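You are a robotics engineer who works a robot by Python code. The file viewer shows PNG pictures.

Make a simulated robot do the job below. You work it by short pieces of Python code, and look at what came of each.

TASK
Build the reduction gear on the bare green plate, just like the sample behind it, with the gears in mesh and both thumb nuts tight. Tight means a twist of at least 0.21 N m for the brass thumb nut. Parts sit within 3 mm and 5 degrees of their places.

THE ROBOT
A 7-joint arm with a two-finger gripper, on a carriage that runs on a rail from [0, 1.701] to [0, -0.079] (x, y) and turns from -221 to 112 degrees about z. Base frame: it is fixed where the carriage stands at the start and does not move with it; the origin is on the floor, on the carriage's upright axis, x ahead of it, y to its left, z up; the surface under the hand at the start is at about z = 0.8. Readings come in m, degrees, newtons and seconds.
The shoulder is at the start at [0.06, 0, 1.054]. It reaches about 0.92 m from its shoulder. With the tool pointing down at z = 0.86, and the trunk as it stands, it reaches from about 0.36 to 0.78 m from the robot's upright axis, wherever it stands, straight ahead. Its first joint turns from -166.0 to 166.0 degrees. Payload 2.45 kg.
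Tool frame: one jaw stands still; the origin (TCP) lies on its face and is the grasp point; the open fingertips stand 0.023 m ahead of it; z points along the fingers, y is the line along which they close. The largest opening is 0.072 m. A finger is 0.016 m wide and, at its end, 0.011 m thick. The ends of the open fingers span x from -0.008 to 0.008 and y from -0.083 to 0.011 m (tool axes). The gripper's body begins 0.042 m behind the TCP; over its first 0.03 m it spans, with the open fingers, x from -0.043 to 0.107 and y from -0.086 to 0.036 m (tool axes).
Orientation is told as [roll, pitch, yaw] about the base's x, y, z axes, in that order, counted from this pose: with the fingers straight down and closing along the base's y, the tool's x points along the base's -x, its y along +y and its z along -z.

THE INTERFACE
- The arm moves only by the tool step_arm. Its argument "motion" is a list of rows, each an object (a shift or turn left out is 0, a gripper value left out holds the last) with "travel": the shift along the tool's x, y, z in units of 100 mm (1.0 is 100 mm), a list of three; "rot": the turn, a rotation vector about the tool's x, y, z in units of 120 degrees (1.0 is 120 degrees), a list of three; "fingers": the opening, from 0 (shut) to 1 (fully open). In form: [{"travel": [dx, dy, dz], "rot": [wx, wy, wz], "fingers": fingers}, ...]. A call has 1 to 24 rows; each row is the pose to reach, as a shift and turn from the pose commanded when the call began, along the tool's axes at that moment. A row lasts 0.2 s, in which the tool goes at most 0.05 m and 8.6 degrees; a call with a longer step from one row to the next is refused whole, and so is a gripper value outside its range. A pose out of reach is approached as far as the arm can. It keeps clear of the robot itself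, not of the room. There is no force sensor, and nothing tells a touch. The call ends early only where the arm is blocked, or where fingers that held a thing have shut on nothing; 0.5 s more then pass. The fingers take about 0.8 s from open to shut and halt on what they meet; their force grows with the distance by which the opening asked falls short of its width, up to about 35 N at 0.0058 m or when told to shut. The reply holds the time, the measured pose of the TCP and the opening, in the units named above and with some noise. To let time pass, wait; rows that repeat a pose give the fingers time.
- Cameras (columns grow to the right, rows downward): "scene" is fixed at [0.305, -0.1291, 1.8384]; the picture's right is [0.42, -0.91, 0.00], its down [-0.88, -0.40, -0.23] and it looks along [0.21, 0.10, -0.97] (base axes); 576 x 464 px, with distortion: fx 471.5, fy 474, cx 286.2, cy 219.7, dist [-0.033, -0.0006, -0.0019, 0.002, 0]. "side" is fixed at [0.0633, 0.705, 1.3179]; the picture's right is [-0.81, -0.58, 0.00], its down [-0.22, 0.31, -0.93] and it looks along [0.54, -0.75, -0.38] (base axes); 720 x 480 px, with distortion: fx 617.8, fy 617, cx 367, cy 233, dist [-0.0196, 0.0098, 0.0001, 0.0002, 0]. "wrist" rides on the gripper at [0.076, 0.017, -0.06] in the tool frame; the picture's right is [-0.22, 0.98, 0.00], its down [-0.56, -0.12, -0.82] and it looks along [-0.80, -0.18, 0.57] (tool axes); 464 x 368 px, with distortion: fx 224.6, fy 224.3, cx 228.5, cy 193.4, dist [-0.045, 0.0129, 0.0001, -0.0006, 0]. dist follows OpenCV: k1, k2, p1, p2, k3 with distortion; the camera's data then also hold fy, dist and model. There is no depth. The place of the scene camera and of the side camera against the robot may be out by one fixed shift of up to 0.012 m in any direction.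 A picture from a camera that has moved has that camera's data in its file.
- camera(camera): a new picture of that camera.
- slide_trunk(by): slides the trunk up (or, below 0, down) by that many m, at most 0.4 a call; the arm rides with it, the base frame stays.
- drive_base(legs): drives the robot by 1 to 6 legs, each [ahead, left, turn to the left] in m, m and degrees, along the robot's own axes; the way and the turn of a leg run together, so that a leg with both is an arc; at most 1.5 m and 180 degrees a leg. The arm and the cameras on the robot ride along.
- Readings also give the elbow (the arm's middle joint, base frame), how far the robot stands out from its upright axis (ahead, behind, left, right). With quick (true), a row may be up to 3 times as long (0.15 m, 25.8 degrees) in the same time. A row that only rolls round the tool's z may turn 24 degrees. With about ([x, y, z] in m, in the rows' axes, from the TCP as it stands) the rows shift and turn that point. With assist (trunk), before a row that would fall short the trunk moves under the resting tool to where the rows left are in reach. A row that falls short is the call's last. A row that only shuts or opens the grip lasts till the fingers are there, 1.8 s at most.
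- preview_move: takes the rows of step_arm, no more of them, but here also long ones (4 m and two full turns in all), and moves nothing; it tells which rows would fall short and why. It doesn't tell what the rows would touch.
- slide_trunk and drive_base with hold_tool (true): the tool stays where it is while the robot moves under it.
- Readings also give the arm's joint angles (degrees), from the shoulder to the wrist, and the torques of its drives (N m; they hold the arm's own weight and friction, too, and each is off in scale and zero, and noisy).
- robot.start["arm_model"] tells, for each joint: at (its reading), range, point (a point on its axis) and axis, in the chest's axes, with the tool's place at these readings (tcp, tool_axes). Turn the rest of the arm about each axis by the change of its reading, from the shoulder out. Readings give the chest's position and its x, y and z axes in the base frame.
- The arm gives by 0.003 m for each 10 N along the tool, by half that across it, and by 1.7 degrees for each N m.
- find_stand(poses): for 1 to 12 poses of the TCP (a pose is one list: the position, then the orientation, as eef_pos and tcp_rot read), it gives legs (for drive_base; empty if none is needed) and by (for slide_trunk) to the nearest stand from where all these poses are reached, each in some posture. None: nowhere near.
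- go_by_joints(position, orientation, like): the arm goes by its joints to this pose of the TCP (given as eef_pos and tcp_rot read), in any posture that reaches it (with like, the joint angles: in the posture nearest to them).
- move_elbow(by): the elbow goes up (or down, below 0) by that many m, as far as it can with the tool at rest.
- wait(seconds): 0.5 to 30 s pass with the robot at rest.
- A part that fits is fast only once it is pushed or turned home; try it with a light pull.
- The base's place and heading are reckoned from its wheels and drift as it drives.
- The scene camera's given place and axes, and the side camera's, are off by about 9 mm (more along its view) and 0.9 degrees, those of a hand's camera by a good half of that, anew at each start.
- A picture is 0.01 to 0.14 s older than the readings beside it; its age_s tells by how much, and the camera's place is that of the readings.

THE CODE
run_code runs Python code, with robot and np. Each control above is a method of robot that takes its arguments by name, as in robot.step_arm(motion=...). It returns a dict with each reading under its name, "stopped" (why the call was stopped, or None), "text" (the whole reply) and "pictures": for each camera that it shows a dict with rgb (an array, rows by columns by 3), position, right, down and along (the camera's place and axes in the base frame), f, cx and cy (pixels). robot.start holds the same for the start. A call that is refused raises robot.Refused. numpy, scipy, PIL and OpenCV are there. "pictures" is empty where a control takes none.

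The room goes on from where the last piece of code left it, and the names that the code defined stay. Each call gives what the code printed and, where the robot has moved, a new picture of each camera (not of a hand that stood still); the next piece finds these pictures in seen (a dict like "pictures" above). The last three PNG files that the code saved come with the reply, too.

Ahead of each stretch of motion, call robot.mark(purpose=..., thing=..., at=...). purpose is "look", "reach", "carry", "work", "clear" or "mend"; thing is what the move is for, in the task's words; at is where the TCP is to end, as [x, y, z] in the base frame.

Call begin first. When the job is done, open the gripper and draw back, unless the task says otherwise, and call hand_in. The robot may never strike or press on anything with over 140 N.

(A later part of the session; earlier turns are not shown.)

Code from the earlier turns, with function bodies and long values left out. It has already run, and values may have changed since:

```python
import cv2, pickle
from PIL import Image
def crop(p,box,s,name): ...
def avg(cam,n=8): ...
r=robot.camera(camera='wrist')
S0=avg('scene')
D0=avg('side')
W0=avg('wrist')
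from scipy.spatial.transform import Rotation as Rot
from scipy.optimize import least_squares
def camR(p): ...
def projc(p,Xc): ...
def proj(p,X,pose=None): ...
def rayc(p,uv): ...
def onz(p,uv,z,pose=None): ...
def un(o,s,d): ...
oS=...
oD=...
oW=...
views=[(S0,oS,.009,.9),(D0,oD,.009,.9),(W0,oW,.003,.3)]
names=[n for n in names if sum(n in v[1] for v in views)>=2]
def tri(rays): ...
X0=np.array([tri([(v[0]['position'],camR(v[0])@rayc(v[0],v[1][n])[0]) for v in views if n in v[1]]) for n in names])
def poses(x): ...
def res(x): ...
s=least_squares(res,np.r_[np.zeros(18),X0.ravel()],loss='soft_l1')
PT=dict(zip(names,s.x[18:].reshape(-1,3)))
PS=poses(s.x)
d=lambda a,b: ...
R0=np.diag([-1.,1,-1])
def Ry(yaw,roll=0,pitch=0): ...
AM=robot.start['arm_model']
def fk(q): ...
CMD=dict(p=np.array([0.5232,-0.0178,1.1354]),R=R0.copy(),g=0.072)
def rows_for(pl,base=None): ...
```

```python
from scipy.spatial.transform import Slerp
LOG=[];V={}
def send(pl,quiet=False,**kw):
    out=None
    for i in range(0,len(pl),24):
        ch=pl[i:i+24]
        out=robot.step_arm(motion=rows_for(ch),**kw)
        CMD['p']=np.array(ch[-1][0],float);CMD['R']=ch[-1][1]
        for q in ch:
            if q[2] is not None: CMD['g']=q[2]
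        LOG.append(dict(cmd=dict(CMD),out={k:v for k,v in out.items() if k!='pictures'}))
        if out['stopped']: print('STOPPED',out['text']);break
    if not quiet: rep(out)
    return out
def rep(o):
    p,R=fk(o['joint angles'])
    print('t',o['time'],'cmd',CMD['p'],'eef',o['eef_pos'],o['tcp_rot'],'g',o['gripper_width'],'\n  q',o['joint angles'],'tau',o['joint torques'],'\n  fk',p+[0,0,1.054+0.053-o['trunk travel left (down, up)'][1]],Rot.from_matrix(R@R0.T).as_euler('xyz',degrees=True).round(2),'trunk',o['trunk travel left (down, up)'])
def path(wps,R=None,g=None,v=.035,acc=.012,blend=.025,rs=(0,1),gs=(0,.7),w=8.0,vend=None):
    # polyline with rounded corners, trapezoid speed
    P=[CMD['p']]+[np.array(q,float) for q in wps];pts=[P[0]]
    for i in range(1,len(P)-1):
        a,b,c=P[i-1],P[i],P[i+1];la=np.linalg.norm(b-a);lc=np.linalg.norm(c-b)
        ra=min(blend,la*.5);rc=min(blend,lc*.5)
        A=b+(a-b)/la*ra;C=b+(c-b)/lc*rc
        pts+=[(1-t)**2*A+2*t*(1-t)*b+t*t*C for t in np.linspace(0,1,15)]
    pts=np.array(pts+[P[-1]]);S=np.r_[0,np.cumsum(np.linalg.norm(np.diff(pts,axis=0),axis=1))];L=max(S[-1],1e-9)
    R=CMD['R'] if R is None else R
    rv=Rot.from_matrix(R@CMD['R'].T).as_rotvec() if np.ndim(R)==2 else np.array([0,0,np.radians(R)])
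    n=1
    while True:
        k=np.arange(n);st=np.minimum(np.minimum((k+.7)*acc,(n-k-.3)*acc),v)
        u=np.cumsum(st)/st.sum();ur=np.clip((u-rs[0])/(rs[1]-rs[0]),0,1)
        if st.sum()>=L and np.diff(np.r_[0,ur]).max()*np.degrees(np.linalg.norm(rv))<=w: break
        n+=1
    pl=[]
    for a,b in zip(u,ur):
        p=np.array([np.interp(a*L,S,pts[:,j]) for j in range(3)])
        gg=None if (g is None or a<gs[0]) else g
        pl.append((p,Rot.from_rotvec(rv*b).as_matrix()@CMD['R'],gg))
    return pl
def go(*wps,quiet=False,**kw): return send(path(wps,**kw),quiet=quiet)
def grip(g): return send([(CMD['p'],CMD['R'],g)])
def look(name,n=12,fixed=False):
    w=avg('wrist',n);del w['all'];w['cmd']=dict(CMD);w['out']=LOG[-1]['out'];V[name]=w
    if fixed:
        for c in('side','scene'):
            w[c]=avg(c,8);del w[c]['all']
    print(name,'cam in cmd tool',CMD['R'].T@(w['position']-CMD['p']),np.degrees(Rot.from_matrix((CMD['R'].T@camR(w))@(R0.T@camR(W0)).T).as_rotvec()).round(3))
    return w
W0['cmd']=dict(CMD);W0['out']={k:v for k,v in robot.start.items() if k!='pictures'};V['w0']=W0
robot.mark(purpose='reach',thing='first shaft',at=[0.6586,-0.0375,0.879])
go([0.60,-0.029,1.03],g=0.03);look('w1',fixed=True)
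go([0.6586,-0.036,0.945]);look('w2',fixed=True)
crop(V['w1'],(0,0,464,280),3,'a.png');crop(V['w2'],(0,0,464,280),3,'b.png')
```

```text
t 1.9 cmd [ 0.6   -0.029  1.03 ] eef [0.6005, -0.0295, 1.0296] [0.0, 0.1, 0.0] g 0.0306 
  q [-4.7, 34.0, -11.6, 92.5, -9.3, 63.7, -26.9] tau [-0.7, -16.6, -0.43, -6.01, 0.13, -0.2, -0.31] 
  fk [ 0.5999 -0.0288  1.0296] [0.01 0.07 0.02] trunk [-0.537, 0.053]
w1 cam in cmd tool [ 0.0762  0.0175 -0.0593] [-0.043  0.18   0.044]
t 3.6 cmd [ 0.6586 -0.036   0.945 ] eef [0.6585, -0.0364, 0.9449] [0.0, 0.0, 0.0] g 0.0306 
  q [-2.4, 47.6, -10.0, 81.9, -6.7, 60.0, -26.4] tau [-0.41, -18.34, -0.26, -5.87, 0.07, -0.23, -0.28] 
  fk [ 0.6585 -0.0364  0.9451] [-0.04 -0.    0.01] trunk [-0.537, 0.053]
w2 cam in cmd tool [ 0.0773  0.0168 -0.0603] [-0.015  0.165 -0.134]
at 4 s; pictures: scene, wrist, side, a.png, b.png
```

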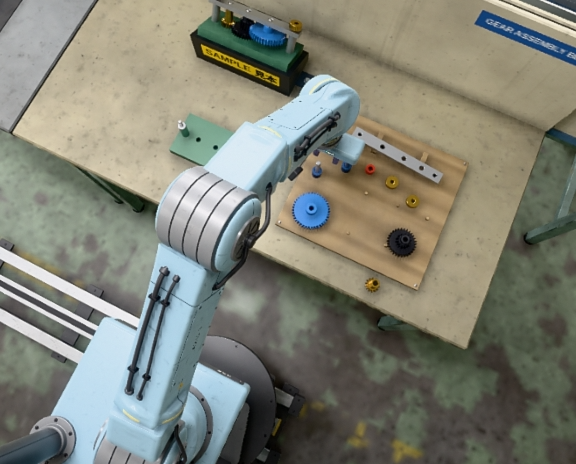

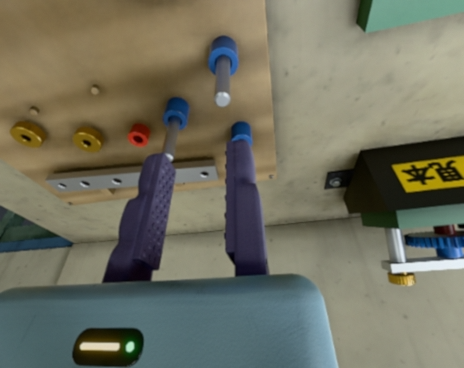

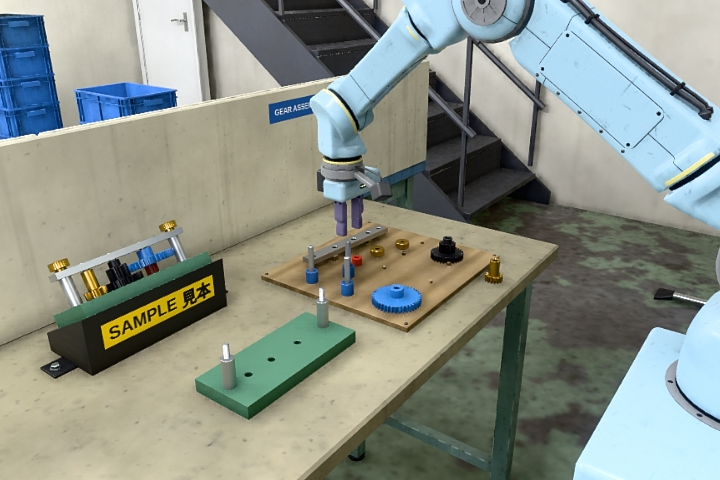

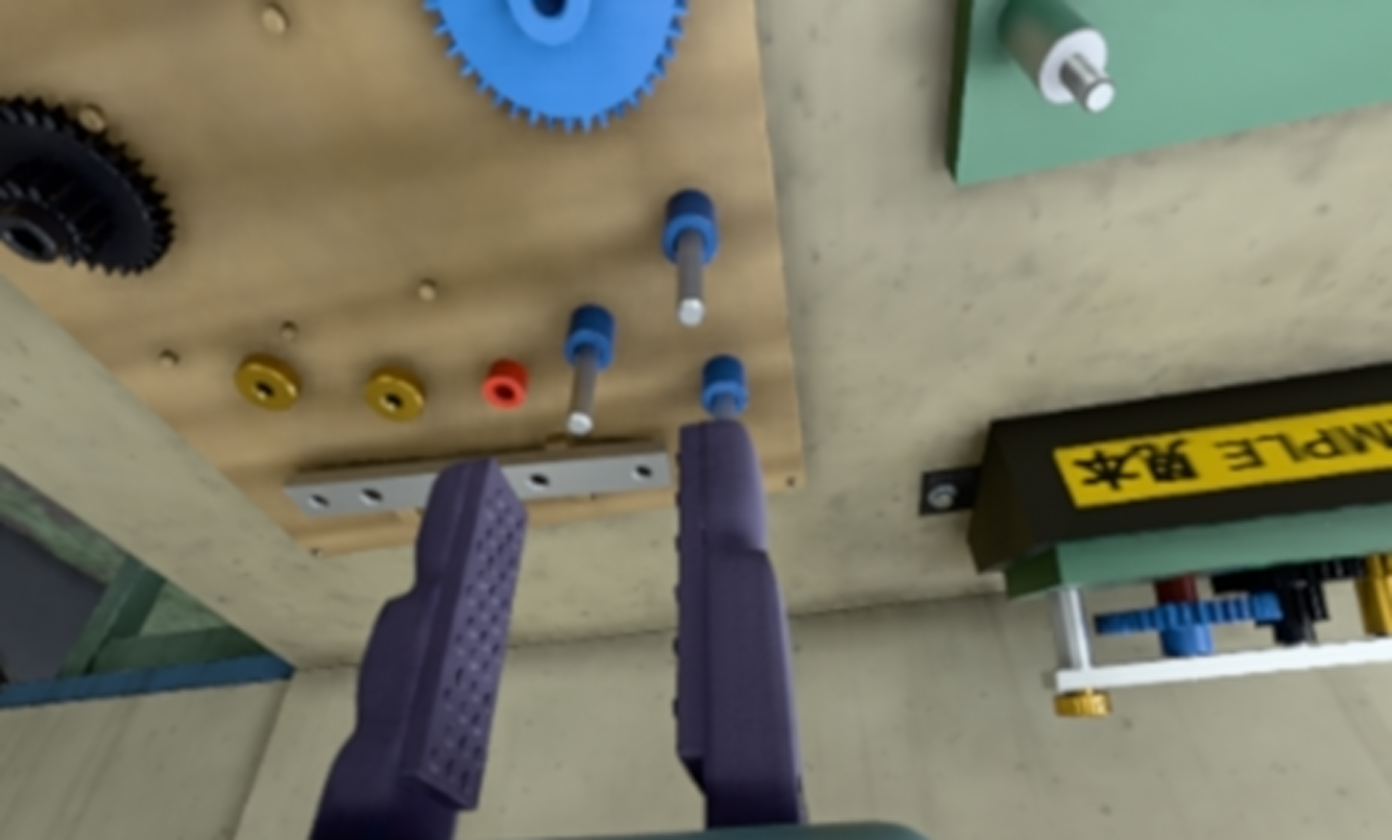

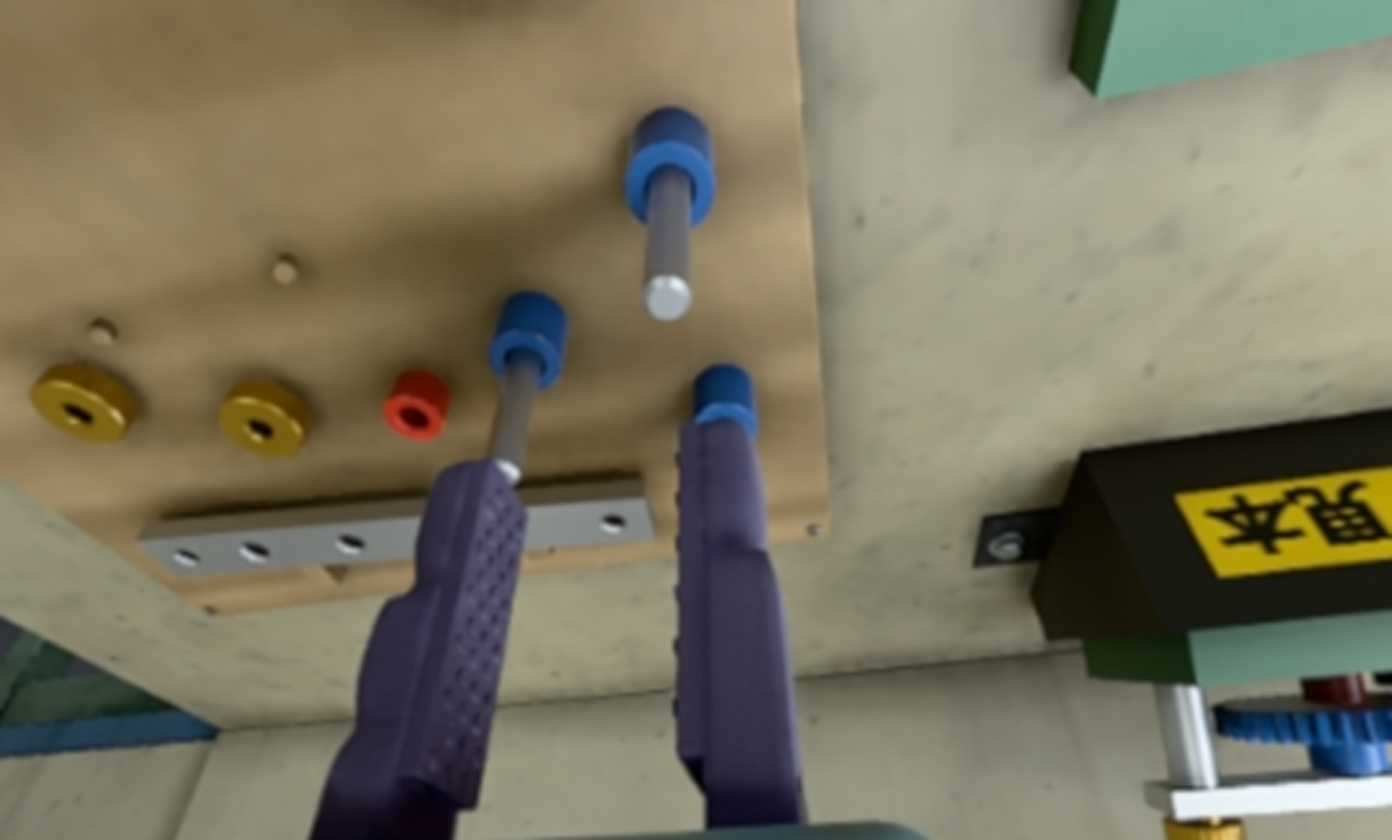

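```python
def tile(items,name,cols=None):
    ims=[]
    for p,box,s in items:
        im=p['rgb'] if isinstance(p,dict) else p
        x0,y0,x1,y1=box
        ims.append(cv2.resize(np.ascontiguousarray(im[y0:y1,x0:x1]),None,fx=s,fy=s,interpolation=cv2.INTER_CUBIC))
    h=max(i.shape[0] for i in ims)
    Image.fromarray(np.hstack([np.pad(i,((0,h-i.shape[0]),(0,0),(0,0))) for i in ims])).save(name)
tile([(V['w2'],(135,130,265,190),10)],'a.png')
tile([(W0,(70,155,120,195),10),(W0,(215,130,265,170),10)],'b.png')
tile([(D0,(395,105,455,145),8),(V['w2']['side'],(325,205,375,300),10)],'c.png')
```

```text
at 4 s; pictures: a.png, b.png, c.png
```

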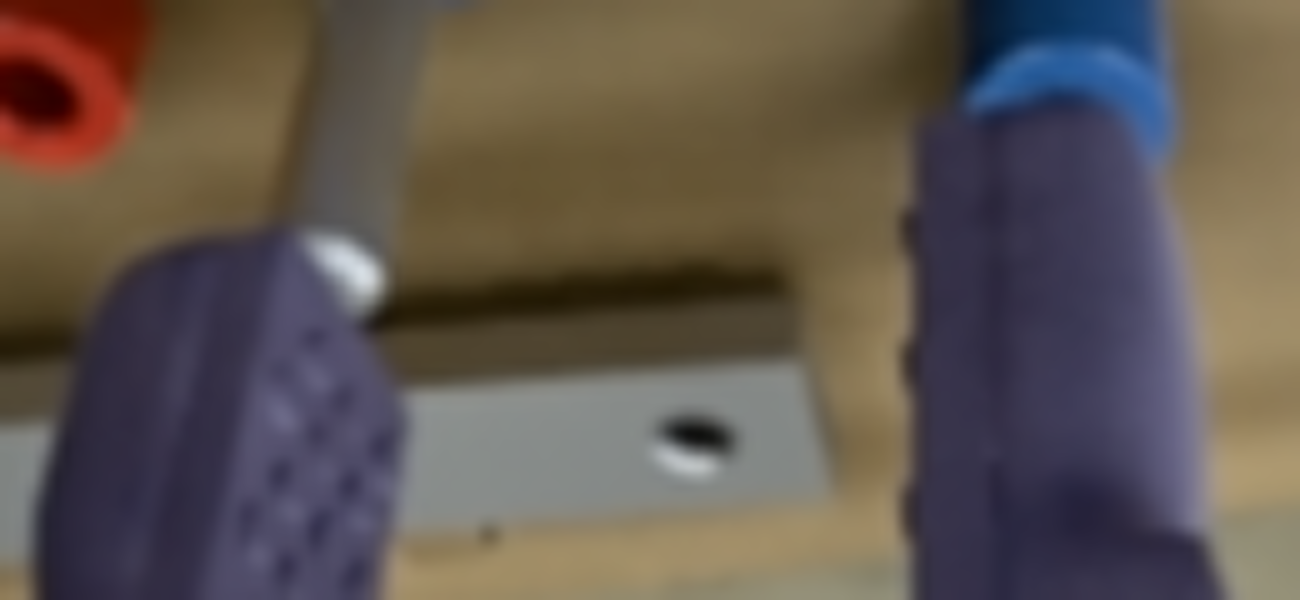

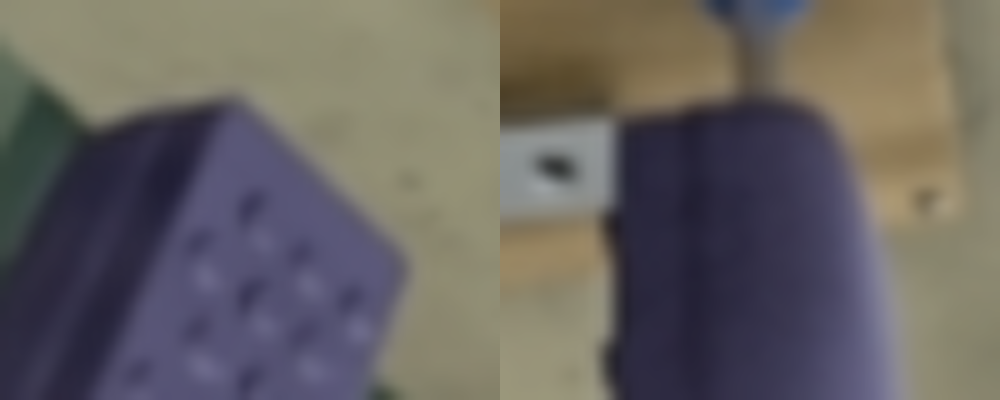

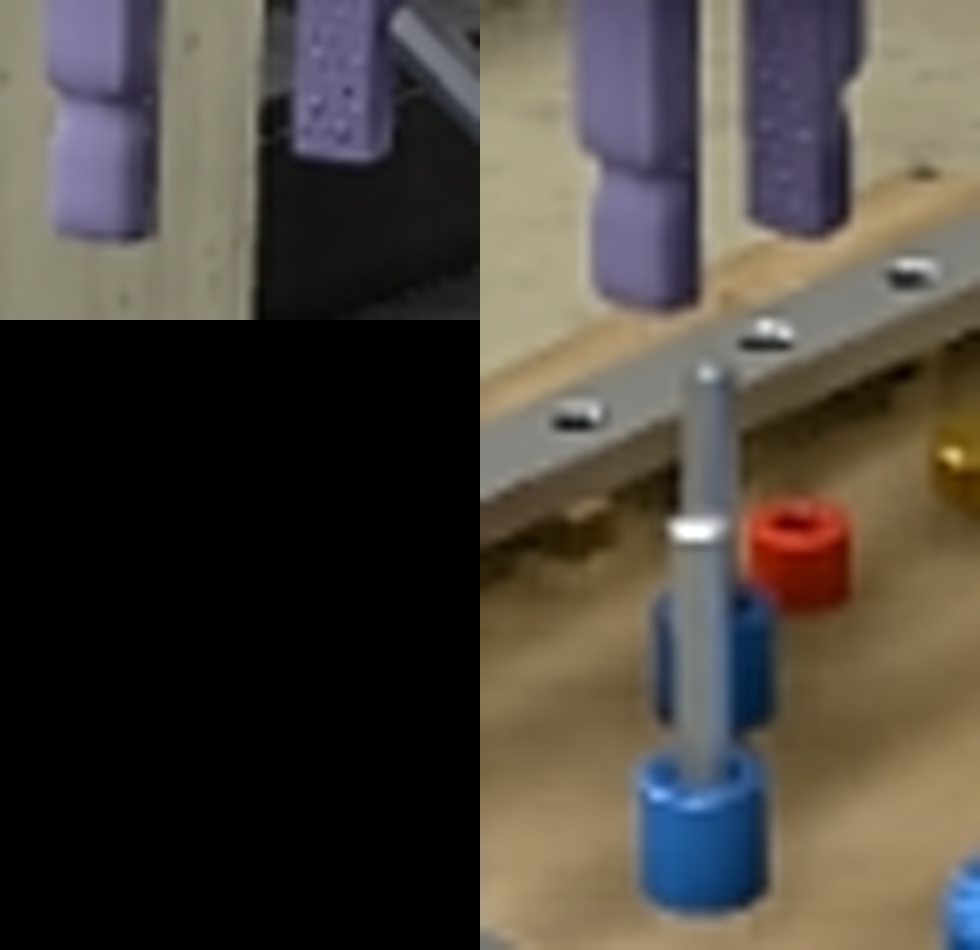

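```python
OB={'scene':oS,'side':oD,'w0':oW}
for k in('b1','b2','b3','b4','b5'): oW[k]=oW[k]+[-.3,.6]
OB['w1']=un((0,0),3,dict(p4=(273,21),p5=(90,120),p1=(427,292),p2=(288,331),p3=(167,360),n2=(264,389),n1=(393,400),sp=(505,392),sh2=(579,423),sh3=(690,312),b1=(643,473),b2=(538,481),b4=(371,496),b5=(318,501),sA=(791,481),sB=(316,551),bolt=(941,497),cB=(957,185),t2=(1099,96),u2=(1073,66),blk=(29,240)))
OB['w2']=un((0,0),3,dict(p1=(284,272),p2=(101,335),n2=(78,414),n1=(260,430),sp=(413,417),sh3=(667,298),b1=(612.5,523.5),b3=(349,545),b4=(254,553),b5=(186,558),sA=(813,529),sB=(211,610),bolt=(1006,547),cB=(1097,98)))
oD.update(un((325,205),10,dict(b2=(100,413),b3=(287,335),b4=(433,271),sh3=(217,528),sp=(318,519))))
# tool-frame points: (camera, view, xsign, gap(None=fixed), uv)
def u1(o,s,v): return un(o,s,dict(a=v))['a']
FO=[('wrist',None,1,None,u1((135,130),10,(917,122))),('wrist',None,1,.0305,u1((135,130),10,(290,226))),('wrist',None,-1,.0305,u1((135,130),10,(410,408))),
    ('wrist',None,1,.0719,u1((70,155),10,(235,93))),('wrist',None,-1,.0719,u1((70,155),10,(413,263))),
    ('side','w0',-1,.0719,u1((395,105),8,(293,157))),('side','w0',1,None,u1((395,105),8,(156,234))),
    ('side','w2',-1,.0305,u1((325,205),10,(268,221))),('side','w2',1,None,u1((325,205),10,(221,298)))]
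HE0=(R0.T@camR(W0),np.array([.0765,.0171,-.0602]))
LEVEL=[['cA','cB','cC','cD','h1','h2','h3'],['sA','sB','sC','sD'],['sh1','sh2','sh3'],['t1','t2'],['u1','u2'],['b1','b2','b3','b4','b5'],['n1','n2']]
SIG={}
from scipy.sparse import lil_matrix
def rv2(v): return Rot.from_rotvec(v).as_matrix()
def BA(verbose=True,sp=.0003,sr=.07):
    global PT,HE,FIX,TP,FP
    wv=[k for k in OB if k not in('scene','side')]
    names=sorted({k for o in OB.values() for k in o});names=[n for n in names if sum(n in o for o in OB.values())>=2]
    ix={n:i for i,n in enumerate(names)};n0=21+6*len(wv)
    def unpack(x):
        he=(HE0[0]@rv2(x[0:3]),HE0[1]+x[3:6])
        ps={'scene':(camR(S0)@rv2(x[6:9]),S0['position']+x[9:12]),'side':(camR(D0)@rv2(x[12:15]),D0['position']+x[15:18])};tp={}
        for i,k in enumerate(wv):
            d=x[21+6*i:27+6*i];R=rv2(d[:3])@V[k]['cmd']['R'];t=V[k]['cmd']['p']+d[3:]
            tp[k]=(R,t);ps[k]=(R@he[0],t+R@he[1])
        return he,ps,tp,x[n0:].reshape(-1,3)
    cam=lambda k:{'scene':S0,'side':D0}.get(k,W0)
    x0=np.zeros(n0);_,ps,_,_=unpack(x0)
    X0=[PT[n] if n in PT else tri([(ps[k][1],ps[k][0]@rayc(cam(k),o[n])[0]) for k,o in OB.items() if n in o]) for n in names]
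    pre={k:([ix[n] for n in o if n in ix],np.array([o[n] for n in o if n in ix]),np.array([SIG.get((k,n),.3) for n in o if n in ix])[:,None]) for k,o in OB.items()}
    def fres(x,he,ps,tp):
        r=[]
        for c,k,sx,gap,uv in FO:
            X=np.array([sx*(.008+x[18]),x[20] if gap is None else -gap-x[20],.023+x[19]])
            r.append(proj(W0,X,he)[0]-uv if c=='wrist' else proj(D0,tp[k][0]@X+tp[k][1],ps['side'])[0]-uv)
        return np.array(r)
    def res(x):
        he,ps,tp,X=unpack(x);r=[x[0:3]/np.radians(.6),x[3:6]/.005,x[6:9]/.016,x[9:12]/.01,x[12:15]/.016,x[15:18]/.01,x[18:21]/.0003]
        for i,k in enumerate(wv):
            d=x[21+6*i:27+6*i];m=V[k].get('loose',1);r+=[d[:3]/np.radians(sr*m),d[3:]/(sp*m)]
        for k,(idx,uv,sg) in pre.items(): r.append(((proj(cam(k),X[idx],ps[k])-uv)/sg).ravel())
        r.append(fres(x,he,ps,tp).ravel()/.4)
        for L in LEVEL:
            z=X[[ix[n] for n in L if n in ix],2];r.append((z-z.mean())/.0001)
        for a,b in(('t1','u1'),('t2','u2')): r.append((X[ix[a],:2]-X[ix[b],:2])/.0001)
        return np.concatenate(r)
    s=least_squares(res,np.r_[x0,np.ravel(X0)],loss='soft_l1',f_scale=1.5,x_scale=.001)
    HE,FIX,TP,X=unpack(s.x);PT.update(dict(zip(names,X)));FP=s.x[18:21]
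    sd=np.sqrt(np.diag(np.linalg.inv(s.jac.T@s.jac)))
    print('cost',s.cost,len(s.fun),'HE',np.degrees(s.x[:3]),HE[1],'sd',np.degrees(sd[:3]),sd[3:6],'finger',FP)
    for i,k in enumerate(wv): print(k,'drot',np.degrees(s.x[21+6*i:24+6*i]).round(2),'dp mm',(s.x[24+6*i:27+6*i]*1000).round(2))
    if verbose:
        print(fres(s.x,HE,FIX,TP).round(1).tolist())
        for n in (names if verbose is True else verbose):
            e={k:proj(cam(k),PT[n],FIX[k])[0]-o[n] for k,o in OB.items() if n in o}
            print(n,PT[n],(sd[n0+3*ix[n]:n0+3*ix[n]+3]*1000).round(2),{k:v.round(1).tolist() for k,v in e.items() if abs(v).max()>.5})
BA()
```

```text
cost 54.431999705908886 338 HE [-0.208   0.3583 -0.3721] [ 0.0793  0.0175 -0.0579] sd [0.1104 0.1471 0.1291] [0.0005 0.0003 0.0006] finger [-0.0004 -0.      0.0008]
w0 drot [-0.01 -0.    0.02] dp mm [0.06 0.1  0.2 ]
w1 drot [ 0.01 -0.    0.  ] dp mm [-0.05  0.03 -0.22]
w2 drot [ 0.    0.01 -0.01] dp mm [-0.02 -0.14  0.03]
[[-0.2, -0.0], [0.2, -0.3], [0.2, 0.8], [0.1, -0.1], [-0.2, -0.1], [0.1, -0.7], [-0.2, 0.2], [-0.1, 0.2], [0.1, 0.3]]
b1 [ 0.7765 -0.0913  0.8311] [0.97 0.76 0.92] {}
b2 [ 0.7711 -0.1495  0.8311] [0.96 0.86 0.92] {}
b3 [ 0.7663 -0.2039  0.8311] [1.   0.95 0.92] {}
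b4 [ 0.7625 -0.2481  0.8311] [1.03 1.01 0.92] {}
b5 [ 0.7594 -0.2807  0.8311] [1.08 1.09 0.91] {}
blk [ 0.5918 -0.2735  0.8504] [0.85 1.08 1.19] {'side': [-0.1, 0.7], 'w0': [0.5, 0.0]}
blu [ 0.5708 -0.0651  0.8363] [0.65 0.61 1.  ] {}
bolt [0.8586 0.0776 0.8074] [1.85 1.08 1.61] {}
cA [0.659  0.2869 0.8191] [1.36 1.03 0.88] {'scene': [-0.5, 0.1]}
cB [0.6604 0.0637 0.8192] [0.79 0.65 0.87] {'side': [-0.4, 0.5]}
cC [0.5607 0.0629 0.8191] [0.78 0.69 0.88] {}
cD [0.5593 0.2858 0.8191] [1.34 1.04 0.88] {}
h1 [0.6099 0.2369 0.8191] [1.18 0.9  0.88] {}
h2 [0.6103 0.1927 0.8191] [1.08 0.83 0.88] {}
h3 [0.6103 0.1383 0.8191] [0.96 0.75 0.88] {}
n1 [ 0.7067 -0.2013  0.8248] [0.86 0.84 0.94] {}
n2 [ 0.686  -0.2598  0.8248] [0.9  0.98 0.93] {}
p1 [ 0.6613 -0.1599  0.8143] [0.76 0.78 1.07] {'w1': [-0.2, -0.5]}
p2 [ 0.6665 -0.2353  0.8135] [0.88 1.   1.11] {'w0': [-0.3, 0.7]}
p3 [ 0.6671 -0.3062  0.8121] [1.08 1.2  1.27] {}
p4 [ 0.5616 -0.1604  0.8127] [0.66 0.76 1.1 ] {}
p5 [ 0.5717 -0.2451  0.8146] [0.8  1.06 1.31] {'side': [-0.2, -0.6]}
pin [ 0.4811 -0.2525  0.8435] [0.78 1.06 1.15] {}
sA [ 0.8222 -0.0126  0.8106] [1.12 0.86 0.92] {}
sB [ 0.8244 -0.3375  0.8106] [1.38 1.34 0.92] {}
sC [ 0.5195 -0.3376  0.8105] [0.96 1.15 0.92] {}
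sD [ 0.5185 -0.0133  0.8106] [0.75 0.83 0.92] {}
sh1 [ 0.7357 -0.0396  0.8779] [0.91 0.85 0.79] {}
sh2 [ 0.6962 -0.0944  0.8779] [0.73 0.62 0.79] {}
sh3 [ 0.6557 -0.0394  0.8779] [0.61 0.44 0.79] {}
sp [ 0.7137 -0.1444  0.8251] [0.98 0.87 1.21] {}
t1 [0.6098 0.2702 0.8839] [1.29 0.95 0.75] {}
t2 [0.6104 0.0804 0.8839] [0.73 0.59 0.75] {'w0': [0.5, -0.0]}
u1 [0.6098 0.2703 0.8627] [1.29 0.95 0.8 ] {}
u2 [0.6103 0.0805 0.8627] [0.73 0.59 0.8 ] {}
at 4 s; pictures: none, as the robot has not moved
```

```python
from scipy.ndimage import map_coordinates, gaussian_filter1d
def wpose(k):
    if k in FIX: return FIX[k]
    c=V[k]['cmd'];return (c['R']@HE[0],c['p']+c['R']@HE[1])
def circ(c,r,a0=0,a1=360,n=48):
    a=np.radians(np.linspace(a0,a1,n));return np.array(c)+r*np.c_[np.cos(a),np.sin(a),0*a]
def sil(a,b,r,cam,side,n=20):
    a=np.array(a,float);b=np.array(b,float);d=(b-a)/np.linalg.norm(b-a);w=cam-a;w=w-d*(w@d);D=np.linalg.norm(w);w/=D
    o=r*(w*r/D+side*np.cross(d,w)*np.sqrt(1-(r/D)**2));return np.linspace(a,b,n)+o
def over(p,pose,curves,box,s,name=None,pts=None,gam=1):
    x0,y0,x1,y1=box
    im=(255*(p['rgb'][y0:y1,x0:x1]/255.)**gam).astype(np.uint8)
    c=cv2.resize(np.ascontiguousarray(im),None,fx=s,fy=s,interpolation=cv2.INTER_CUBIC)
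    T=lambda uv:(((uv-[x0,y0]+.5)*s-.5)*16).astype(np.int32)
    for X in curves: cv2.polylines(c,[T(proj(p,X,pose))],False,(255,255,0),1,cv2.LINE_AA,4)
    if pts is not None:
        for q in T(pts): cv2.circle(c,(int(q[0]),int(q[1])),20,(255,0,255),-1,cv2.LINE_AA,4)
    if name: Image.fromarray(c).save(name)
    return c
def edges(im,uv,nr,rng):
    t=np.arange(-rng-1,rng+1.01,.2);Q=uv[:,None,:]+nr[:,None,:]*t[None,:,None]
    pr=np.stack([map_coordinates(im[...,c].astype(float),[Q[...,1],Q[...,0]],order=3,mode='nearest') for c in range(3)],-1)
    g=np.linalg.norm(gaussian_filter1d(pr,2,axis=1,order=1,mode='nearest'),axis=2)*5
    g2=g.copy();g2[:,:5]=0;g2[:,-5:]=0;i=g2.argmax(1);k=np.arange(len(i))
    a,b,c=g[k,i-1],g[k,i],g[k,np.minimum(i+1,len(t)-1)];ok=(b>=a)&(b>=c)
    off=t[i]+.2*np.where(ok,.5*(a-c)/np.minimum(a-2*b+c,-1e-9),0)
    ins=(uv[:,0]>2)&(uv[:,1]>2)&(uv[:,0]<im.shape[1]-3)&(uv[:,1]<im.shape[0]-3)
    return uv+nr*off[:,None],b*ok*ins
def fitc(items,x0,rngs=(3,2,1.5),prior=None,thr=4):
    # items: (picture,pose,fn(x,campos)->list of curves)
    x=np.array(x0,float)
    for rng in rngs:
        D=[]
        for p,pose,fn in items:
            U=[proj(p,X,pose) for X in fn(x,pose[1])]
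            N=np.vstack([np.gradient(u,axis=0)[:,::-1]*[1,-1] for u in U]);N/=np.linalg.norm(N,axis=1)[:,None]
            E,w=edges(p['rgb'],np.vstack(U),N,rng);D.append((E,N,np.clip(w/15,0,1)*(w>thr)))
        def res(x):
            r=[((proj(p,np.vstack(fn(x,pose[1])),pose)-E)*N).sum(1)*w/.3 for (p,pose,fn),(E,N,w) in zip(items,D)]
            if prior is not None: r.append((x-x0)/np.array(prior))
            return np.concatenate(r)
        s=least_squares(res,x,loss='cauchy',f_scale=1.5,x_scale=.001,diff_step=None);x=s.x
    fitc.pts=[E[w>0] for E,N,w in D];fitc.sd=np.sqrt(np.diag(np.linalg.pinv(s.jac.T@s.jac)));fitc.rms=np.sqrt(np.mean(s.fun**2))*.3
    return x
z=PT['sh3'][2]
def f(x,cam): return [sil([x[0],x[1],z-.04],[x[0],x[1],z-.006],x[2],cam,sd) for sd in(1,-1)]+[circ([x[0],x[1],z],x[3])]
x=fitc([(V[k],wpose(k),f) for k in('w1','w2')],[*PT['sh3'][:2],.0048,.004]);print(x,fitc.sd*1000,fitc.rms)
a=over(V['w2'],wpose('w2'),f(x,wpose('w2')[1]),(195,30,250,115),10,pts=fitc.pts[1])
def f2(x,cam): return [circ([x[0],x[1],PT['h3'][2]],x[2])]
for h in('h1','h2','h3'):
    print(h,fitc([(W0,wpose('w0'),f2),(D0,FIX['side'],f2)],[*PT[h][:2],.005],rngs=(1.5,1)),fitc.rms)
Image.fromarray(a).save('a.png')
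```

```text
[ 0.6556 -0.0397  0.0047  0.0049] [0.0433 0.0386 0.0423 0.0378] 0.4892962310287835
h1 [0.6099 0.2369 0.005 ] 0.20406096493703568
h2 [0.6101 0.1927 0.005 ] 0.16117182072012254
h3 [0.6103 0.1383 0.0049] 0.1712900027662065
at 4 s; pictures: a.png
```

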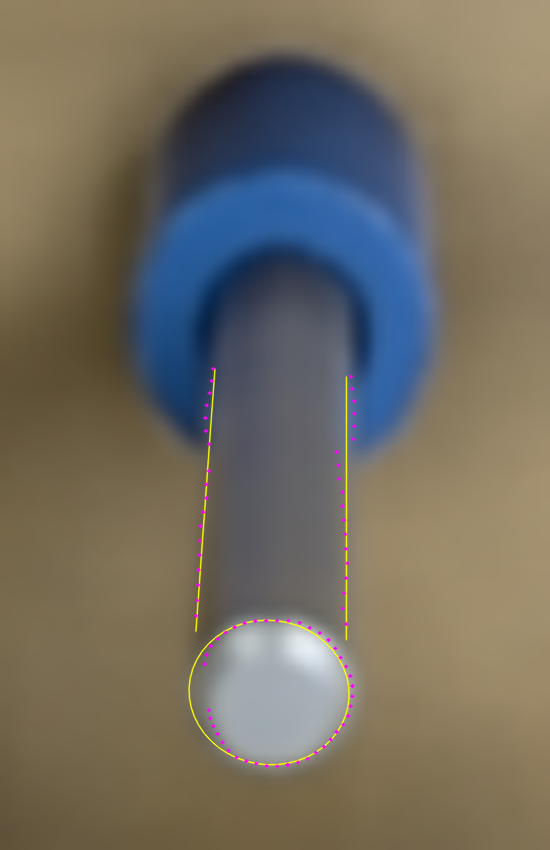

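```python
robot.mark(purpose='reach',thing='first shaft',at=[0.6556,-0.0341,0.873])
go([0.6556,-0.0332,0.91],[0.6556,-0.0341,0.873],g=0.022,gs=(0,1),v=.02);w=look('w3',fixed=True)
xs=[0.6556,-0.0395,.0047,.004]
a=over(w,wpose('w3'),f(xs,wpose('w3')[1]),(150,70,290,240),6,'a.png')
crop(w['side'],(315,225,385,305),10,'b.png')
```

```text
t 5.1 cmd [ 0.6556 -0.0341  0.873 ] eef [0.6558, -0.0347, 0.8728] [0.0, 0.0, 0.0] g 0.0222 
  q [-1.8, 53.5, -8.6, 84.0, -3.1, 50.4, -24.0] tau [-0.04, -19.56, -0.19, -5.63, 0.04, -0.14, -0.36] 
  fk [ 0.6552 -0.0344  0.8731] [ 0.03  0.   -0.  ] trunk [-0.537, 0.053]
w3 cam in cmd tool [ 0.075   0.0164 -0.0597] [ 0.01   0.042 -0.136]
at 5 s; pictures: scene, wrist, side, a.png, b.png
```

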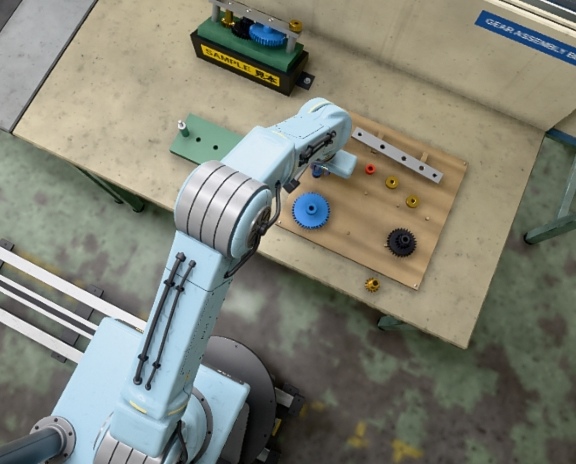

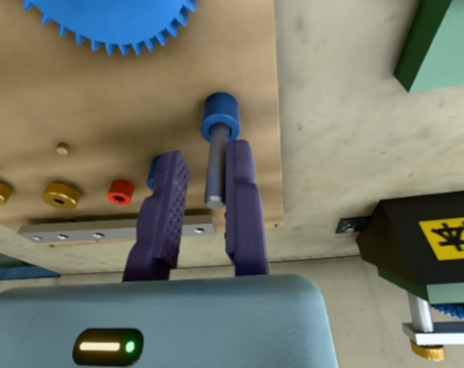

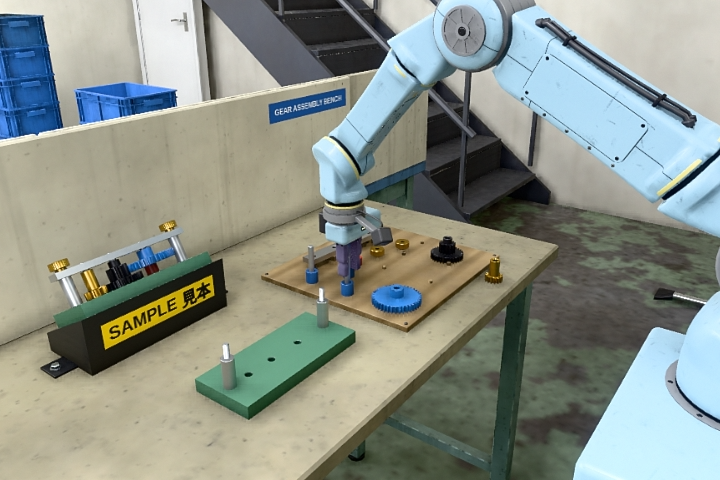

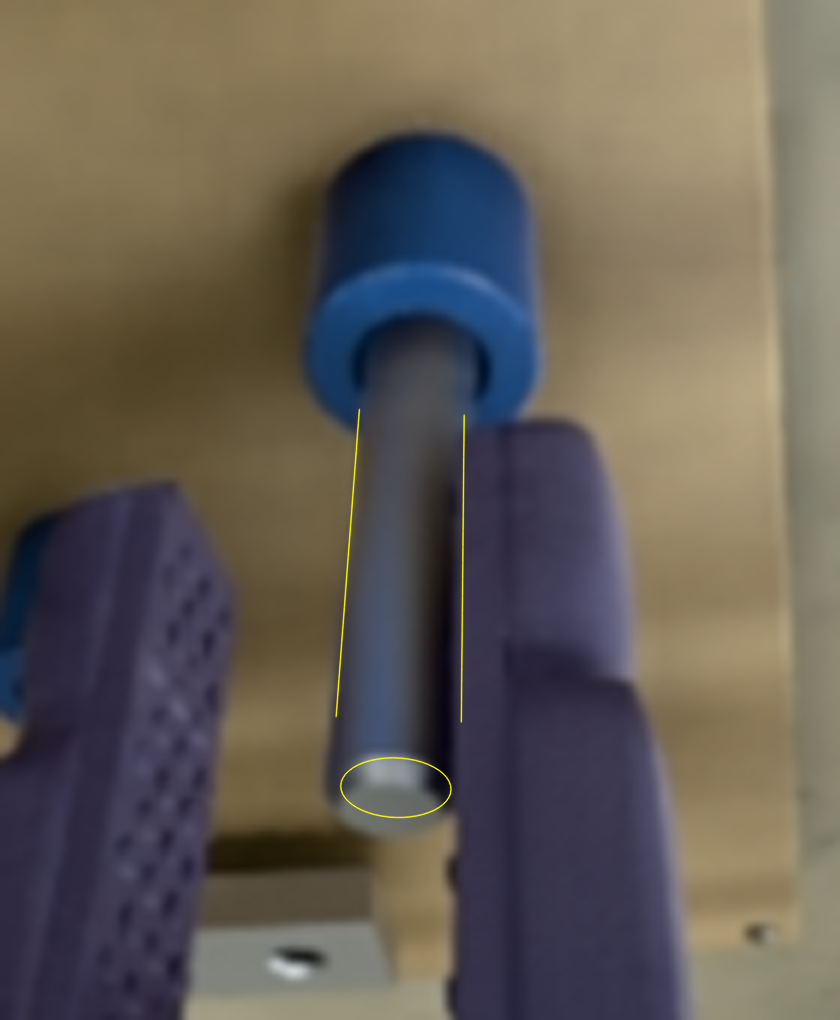

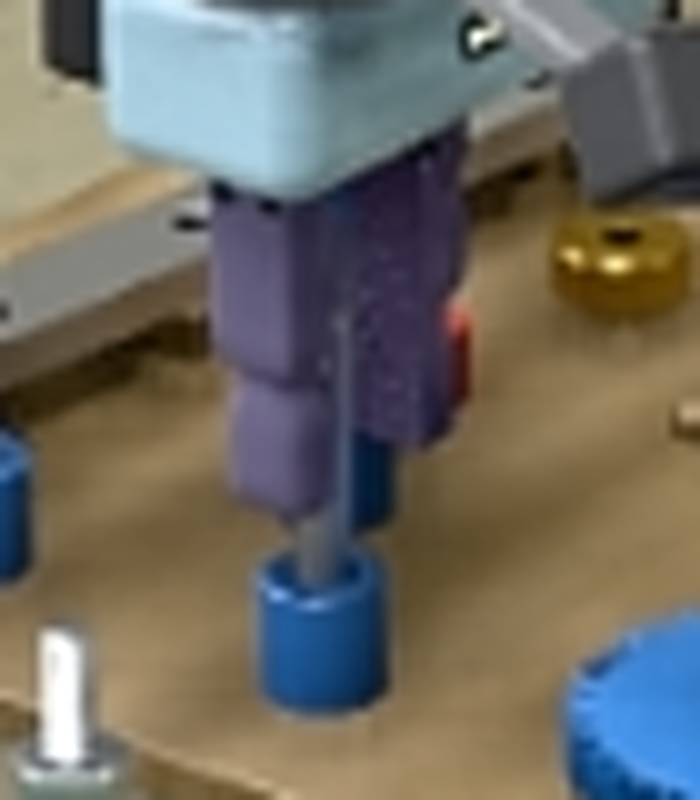

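```python
def fh(x,cam): return [circ([x[0],x[1],x[2]],x[3],70,260),circ([x[0],x[1],x[4]],x[3],100,230)]
x=fitc([(V[k],wpose(k),fh) for k in('w1','w2','w3')],[0.6556,-0.0395,.830,.011,.810],rngs=(4,3,2,1.5));print(x,fitc.sd*1000,fitc.rms)
ims=[over(V[k],wpose(k),fh(x,None),b,8,pts=q) for k,b,q in zip(('w1','w2','w3'),((205,50,255,130),(198,30,248,110),(195,80,245,160)),fitc.pts)]
Image.fromarray(np.hstack(ims)).save('a.png')
crop(V['w3'],(0,0,464,280),3,'b.png')
crop(V['w3']['scene'],(160,100,250,175),10,'c.png')
```

```text
[ 0.6562 -0.0392  0.83    0.0109  0.8097] [0.1459 0.0555 0.2117 0.0663 0.2324] 0.46371978525409474
at 5 s; pictures: a.png, b.png, c.png
```

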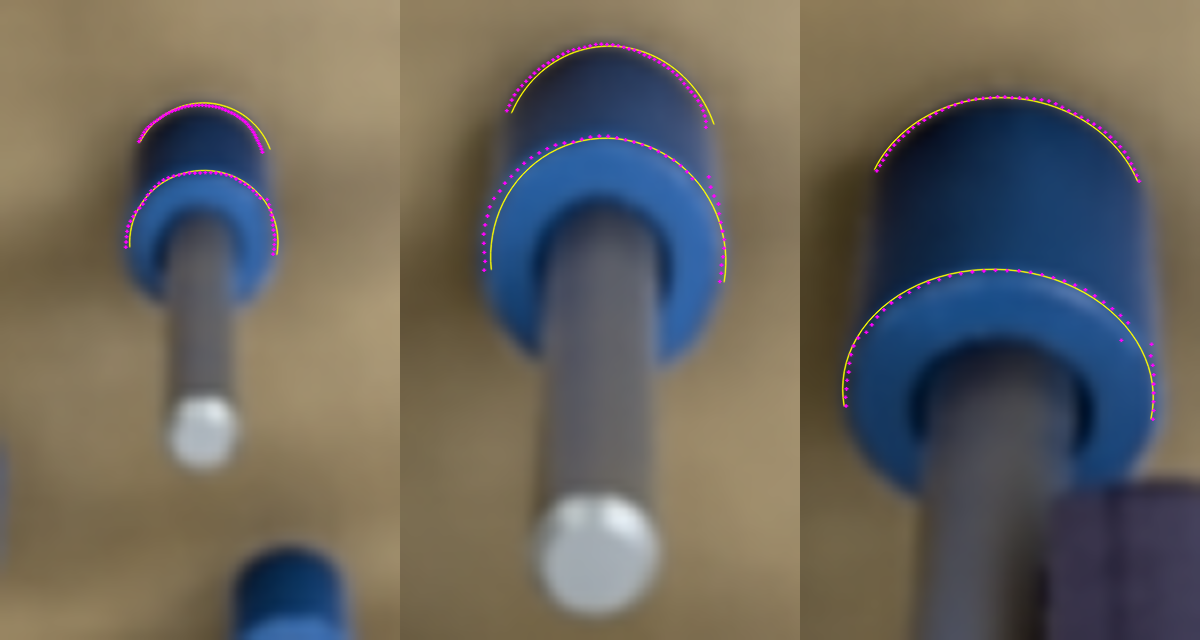

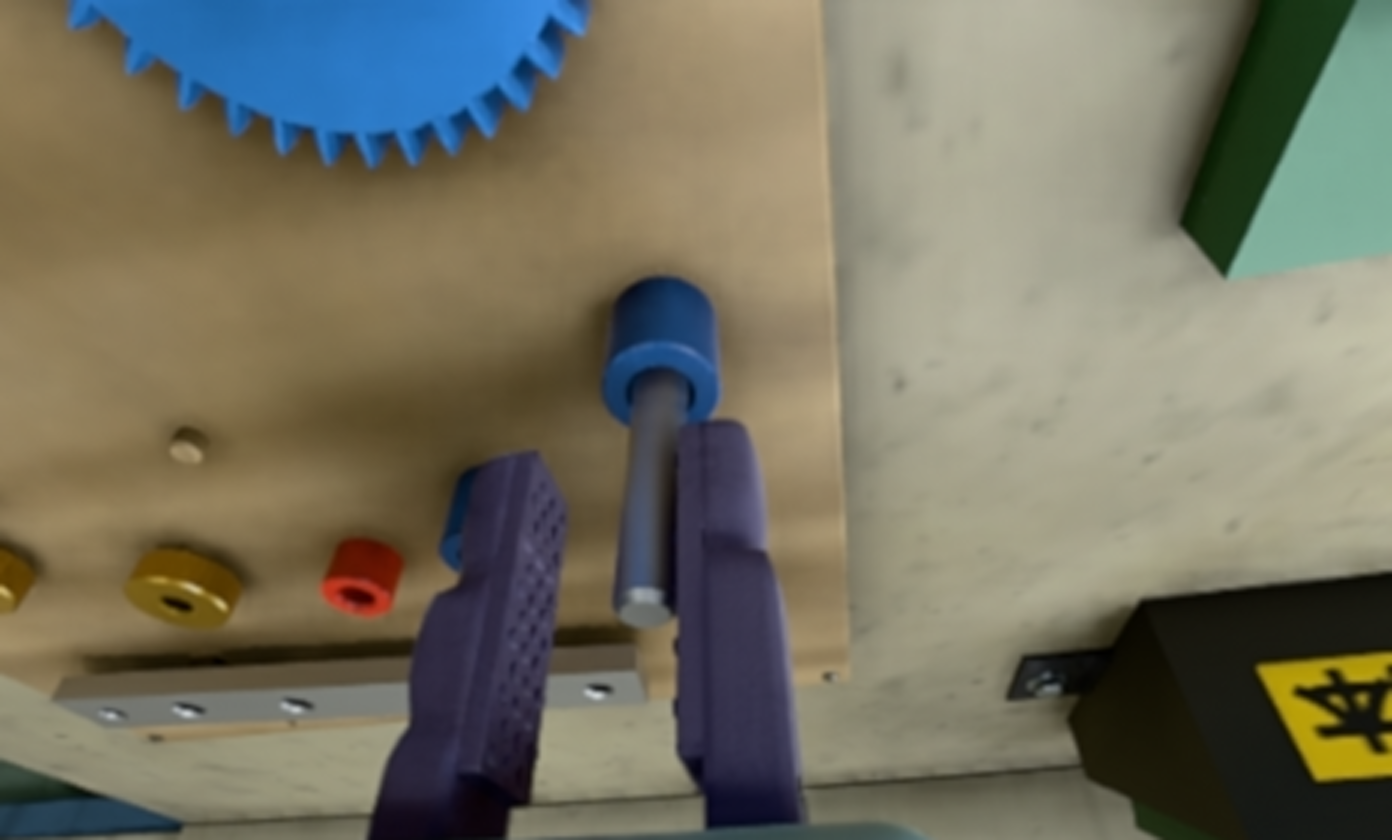

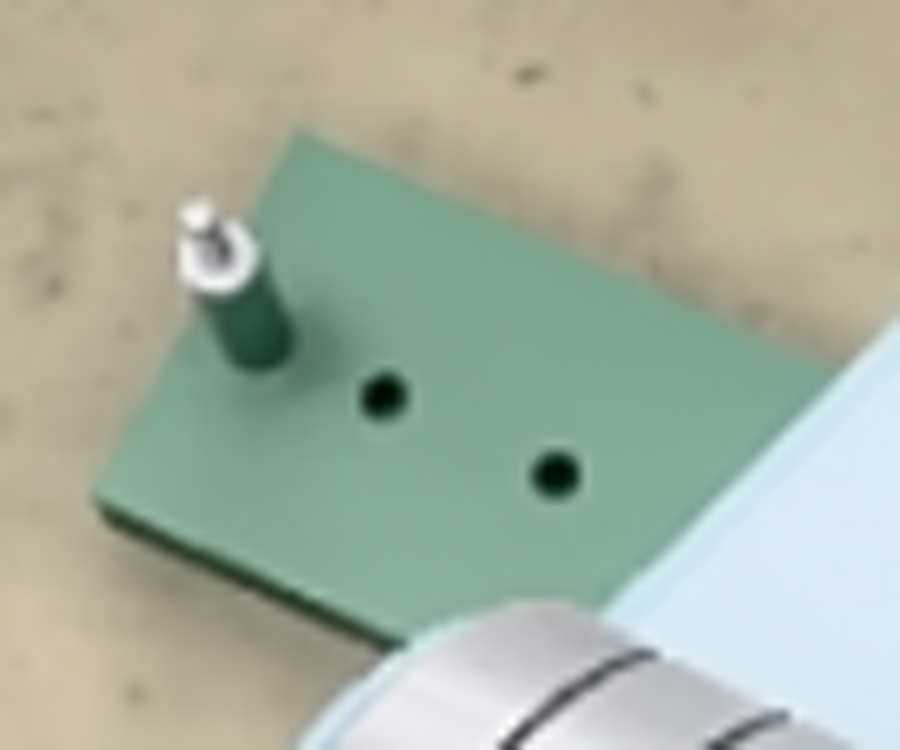

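```python
OB['w3']=un((0,0),3,dict(p1=(185,450),n1=(178,603),sp=(359,598),b3=(296,707),b4=(188,711),b5=(111,715),sB=(156,739),bolt=(1046,685),cB=(1225,279)))
OB['w3'].update(un((150,70),6,dict(b1=(296,963),sA=(762,934))))
oS.update(un((160,100),10,dict(h2=(556,474))))
o=grip(0);w=look('g1',fixed=True)
assert o['gripper_width']>.005
robot.mark(purpose='carry',thing='first shaft',at=[0.610,0.2416,0.867])
go([0.6556,-0.0341,0.97],[0.610,0.2416,0.97],[0.610,0.2416,0.945],blend=.05);w=look('w4',fixed=True)
tile([(V['w3'],(180,70,270,230),5),(V['g1'],(180,70,270,230),5),(w,(180,70,270,230),5)],'a.png')
crop(w,(0,0,464,280),3,'b.png');crop(w['side'],(205,255,305,395),7,'c.png')
```

```text
t 5.9 cmd [ 0.6556 -0.0341  0.873 ] eef [0.6559, -0.0349, 0.8728] [0.0, 0.0, 0.0] g 0.0084 
  q [-1.8, 53.5, -8.6, 84.0, -3.1, 50.4, -24.0] tau [-0.81, -19.44, 0.15, -5.34, 0.02, 0.06, -0.27] 
  fk [ 0.6552 -0.0344  0.8731] [ 0.03  0.   -0.  ] trunk [-0.537, 0.053]
g1 cam in cmd tool [ 0.0749  0.0164 -0.0596] [ 0.023  0.029 -0.128]
t 9.2 cmd [0.61   0.2416 0.945 ] eef [0.609, 0.2411, 0.9461] [0.0, 0.0, 0.0] g 0.0084 
  q [-30.3, 47.8, -11.2, 81.5, -5.6, 60.5, -0.2] tau [-0.78, -19.12, -0.34, -5.92, 0.18, -0.11, -0.3] 
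  fk [0.6099 0.2423 0.946 ] [0.08 0.02 0.02] trunk [-0.537, 0.053]
w4 cam in cmd tool [ 0.0762  0.0159 -0.0597] [-0.055  0.156  0.001]
at 9 s; pictures: scene, wrist, side, a.png, b.png, c.png
```

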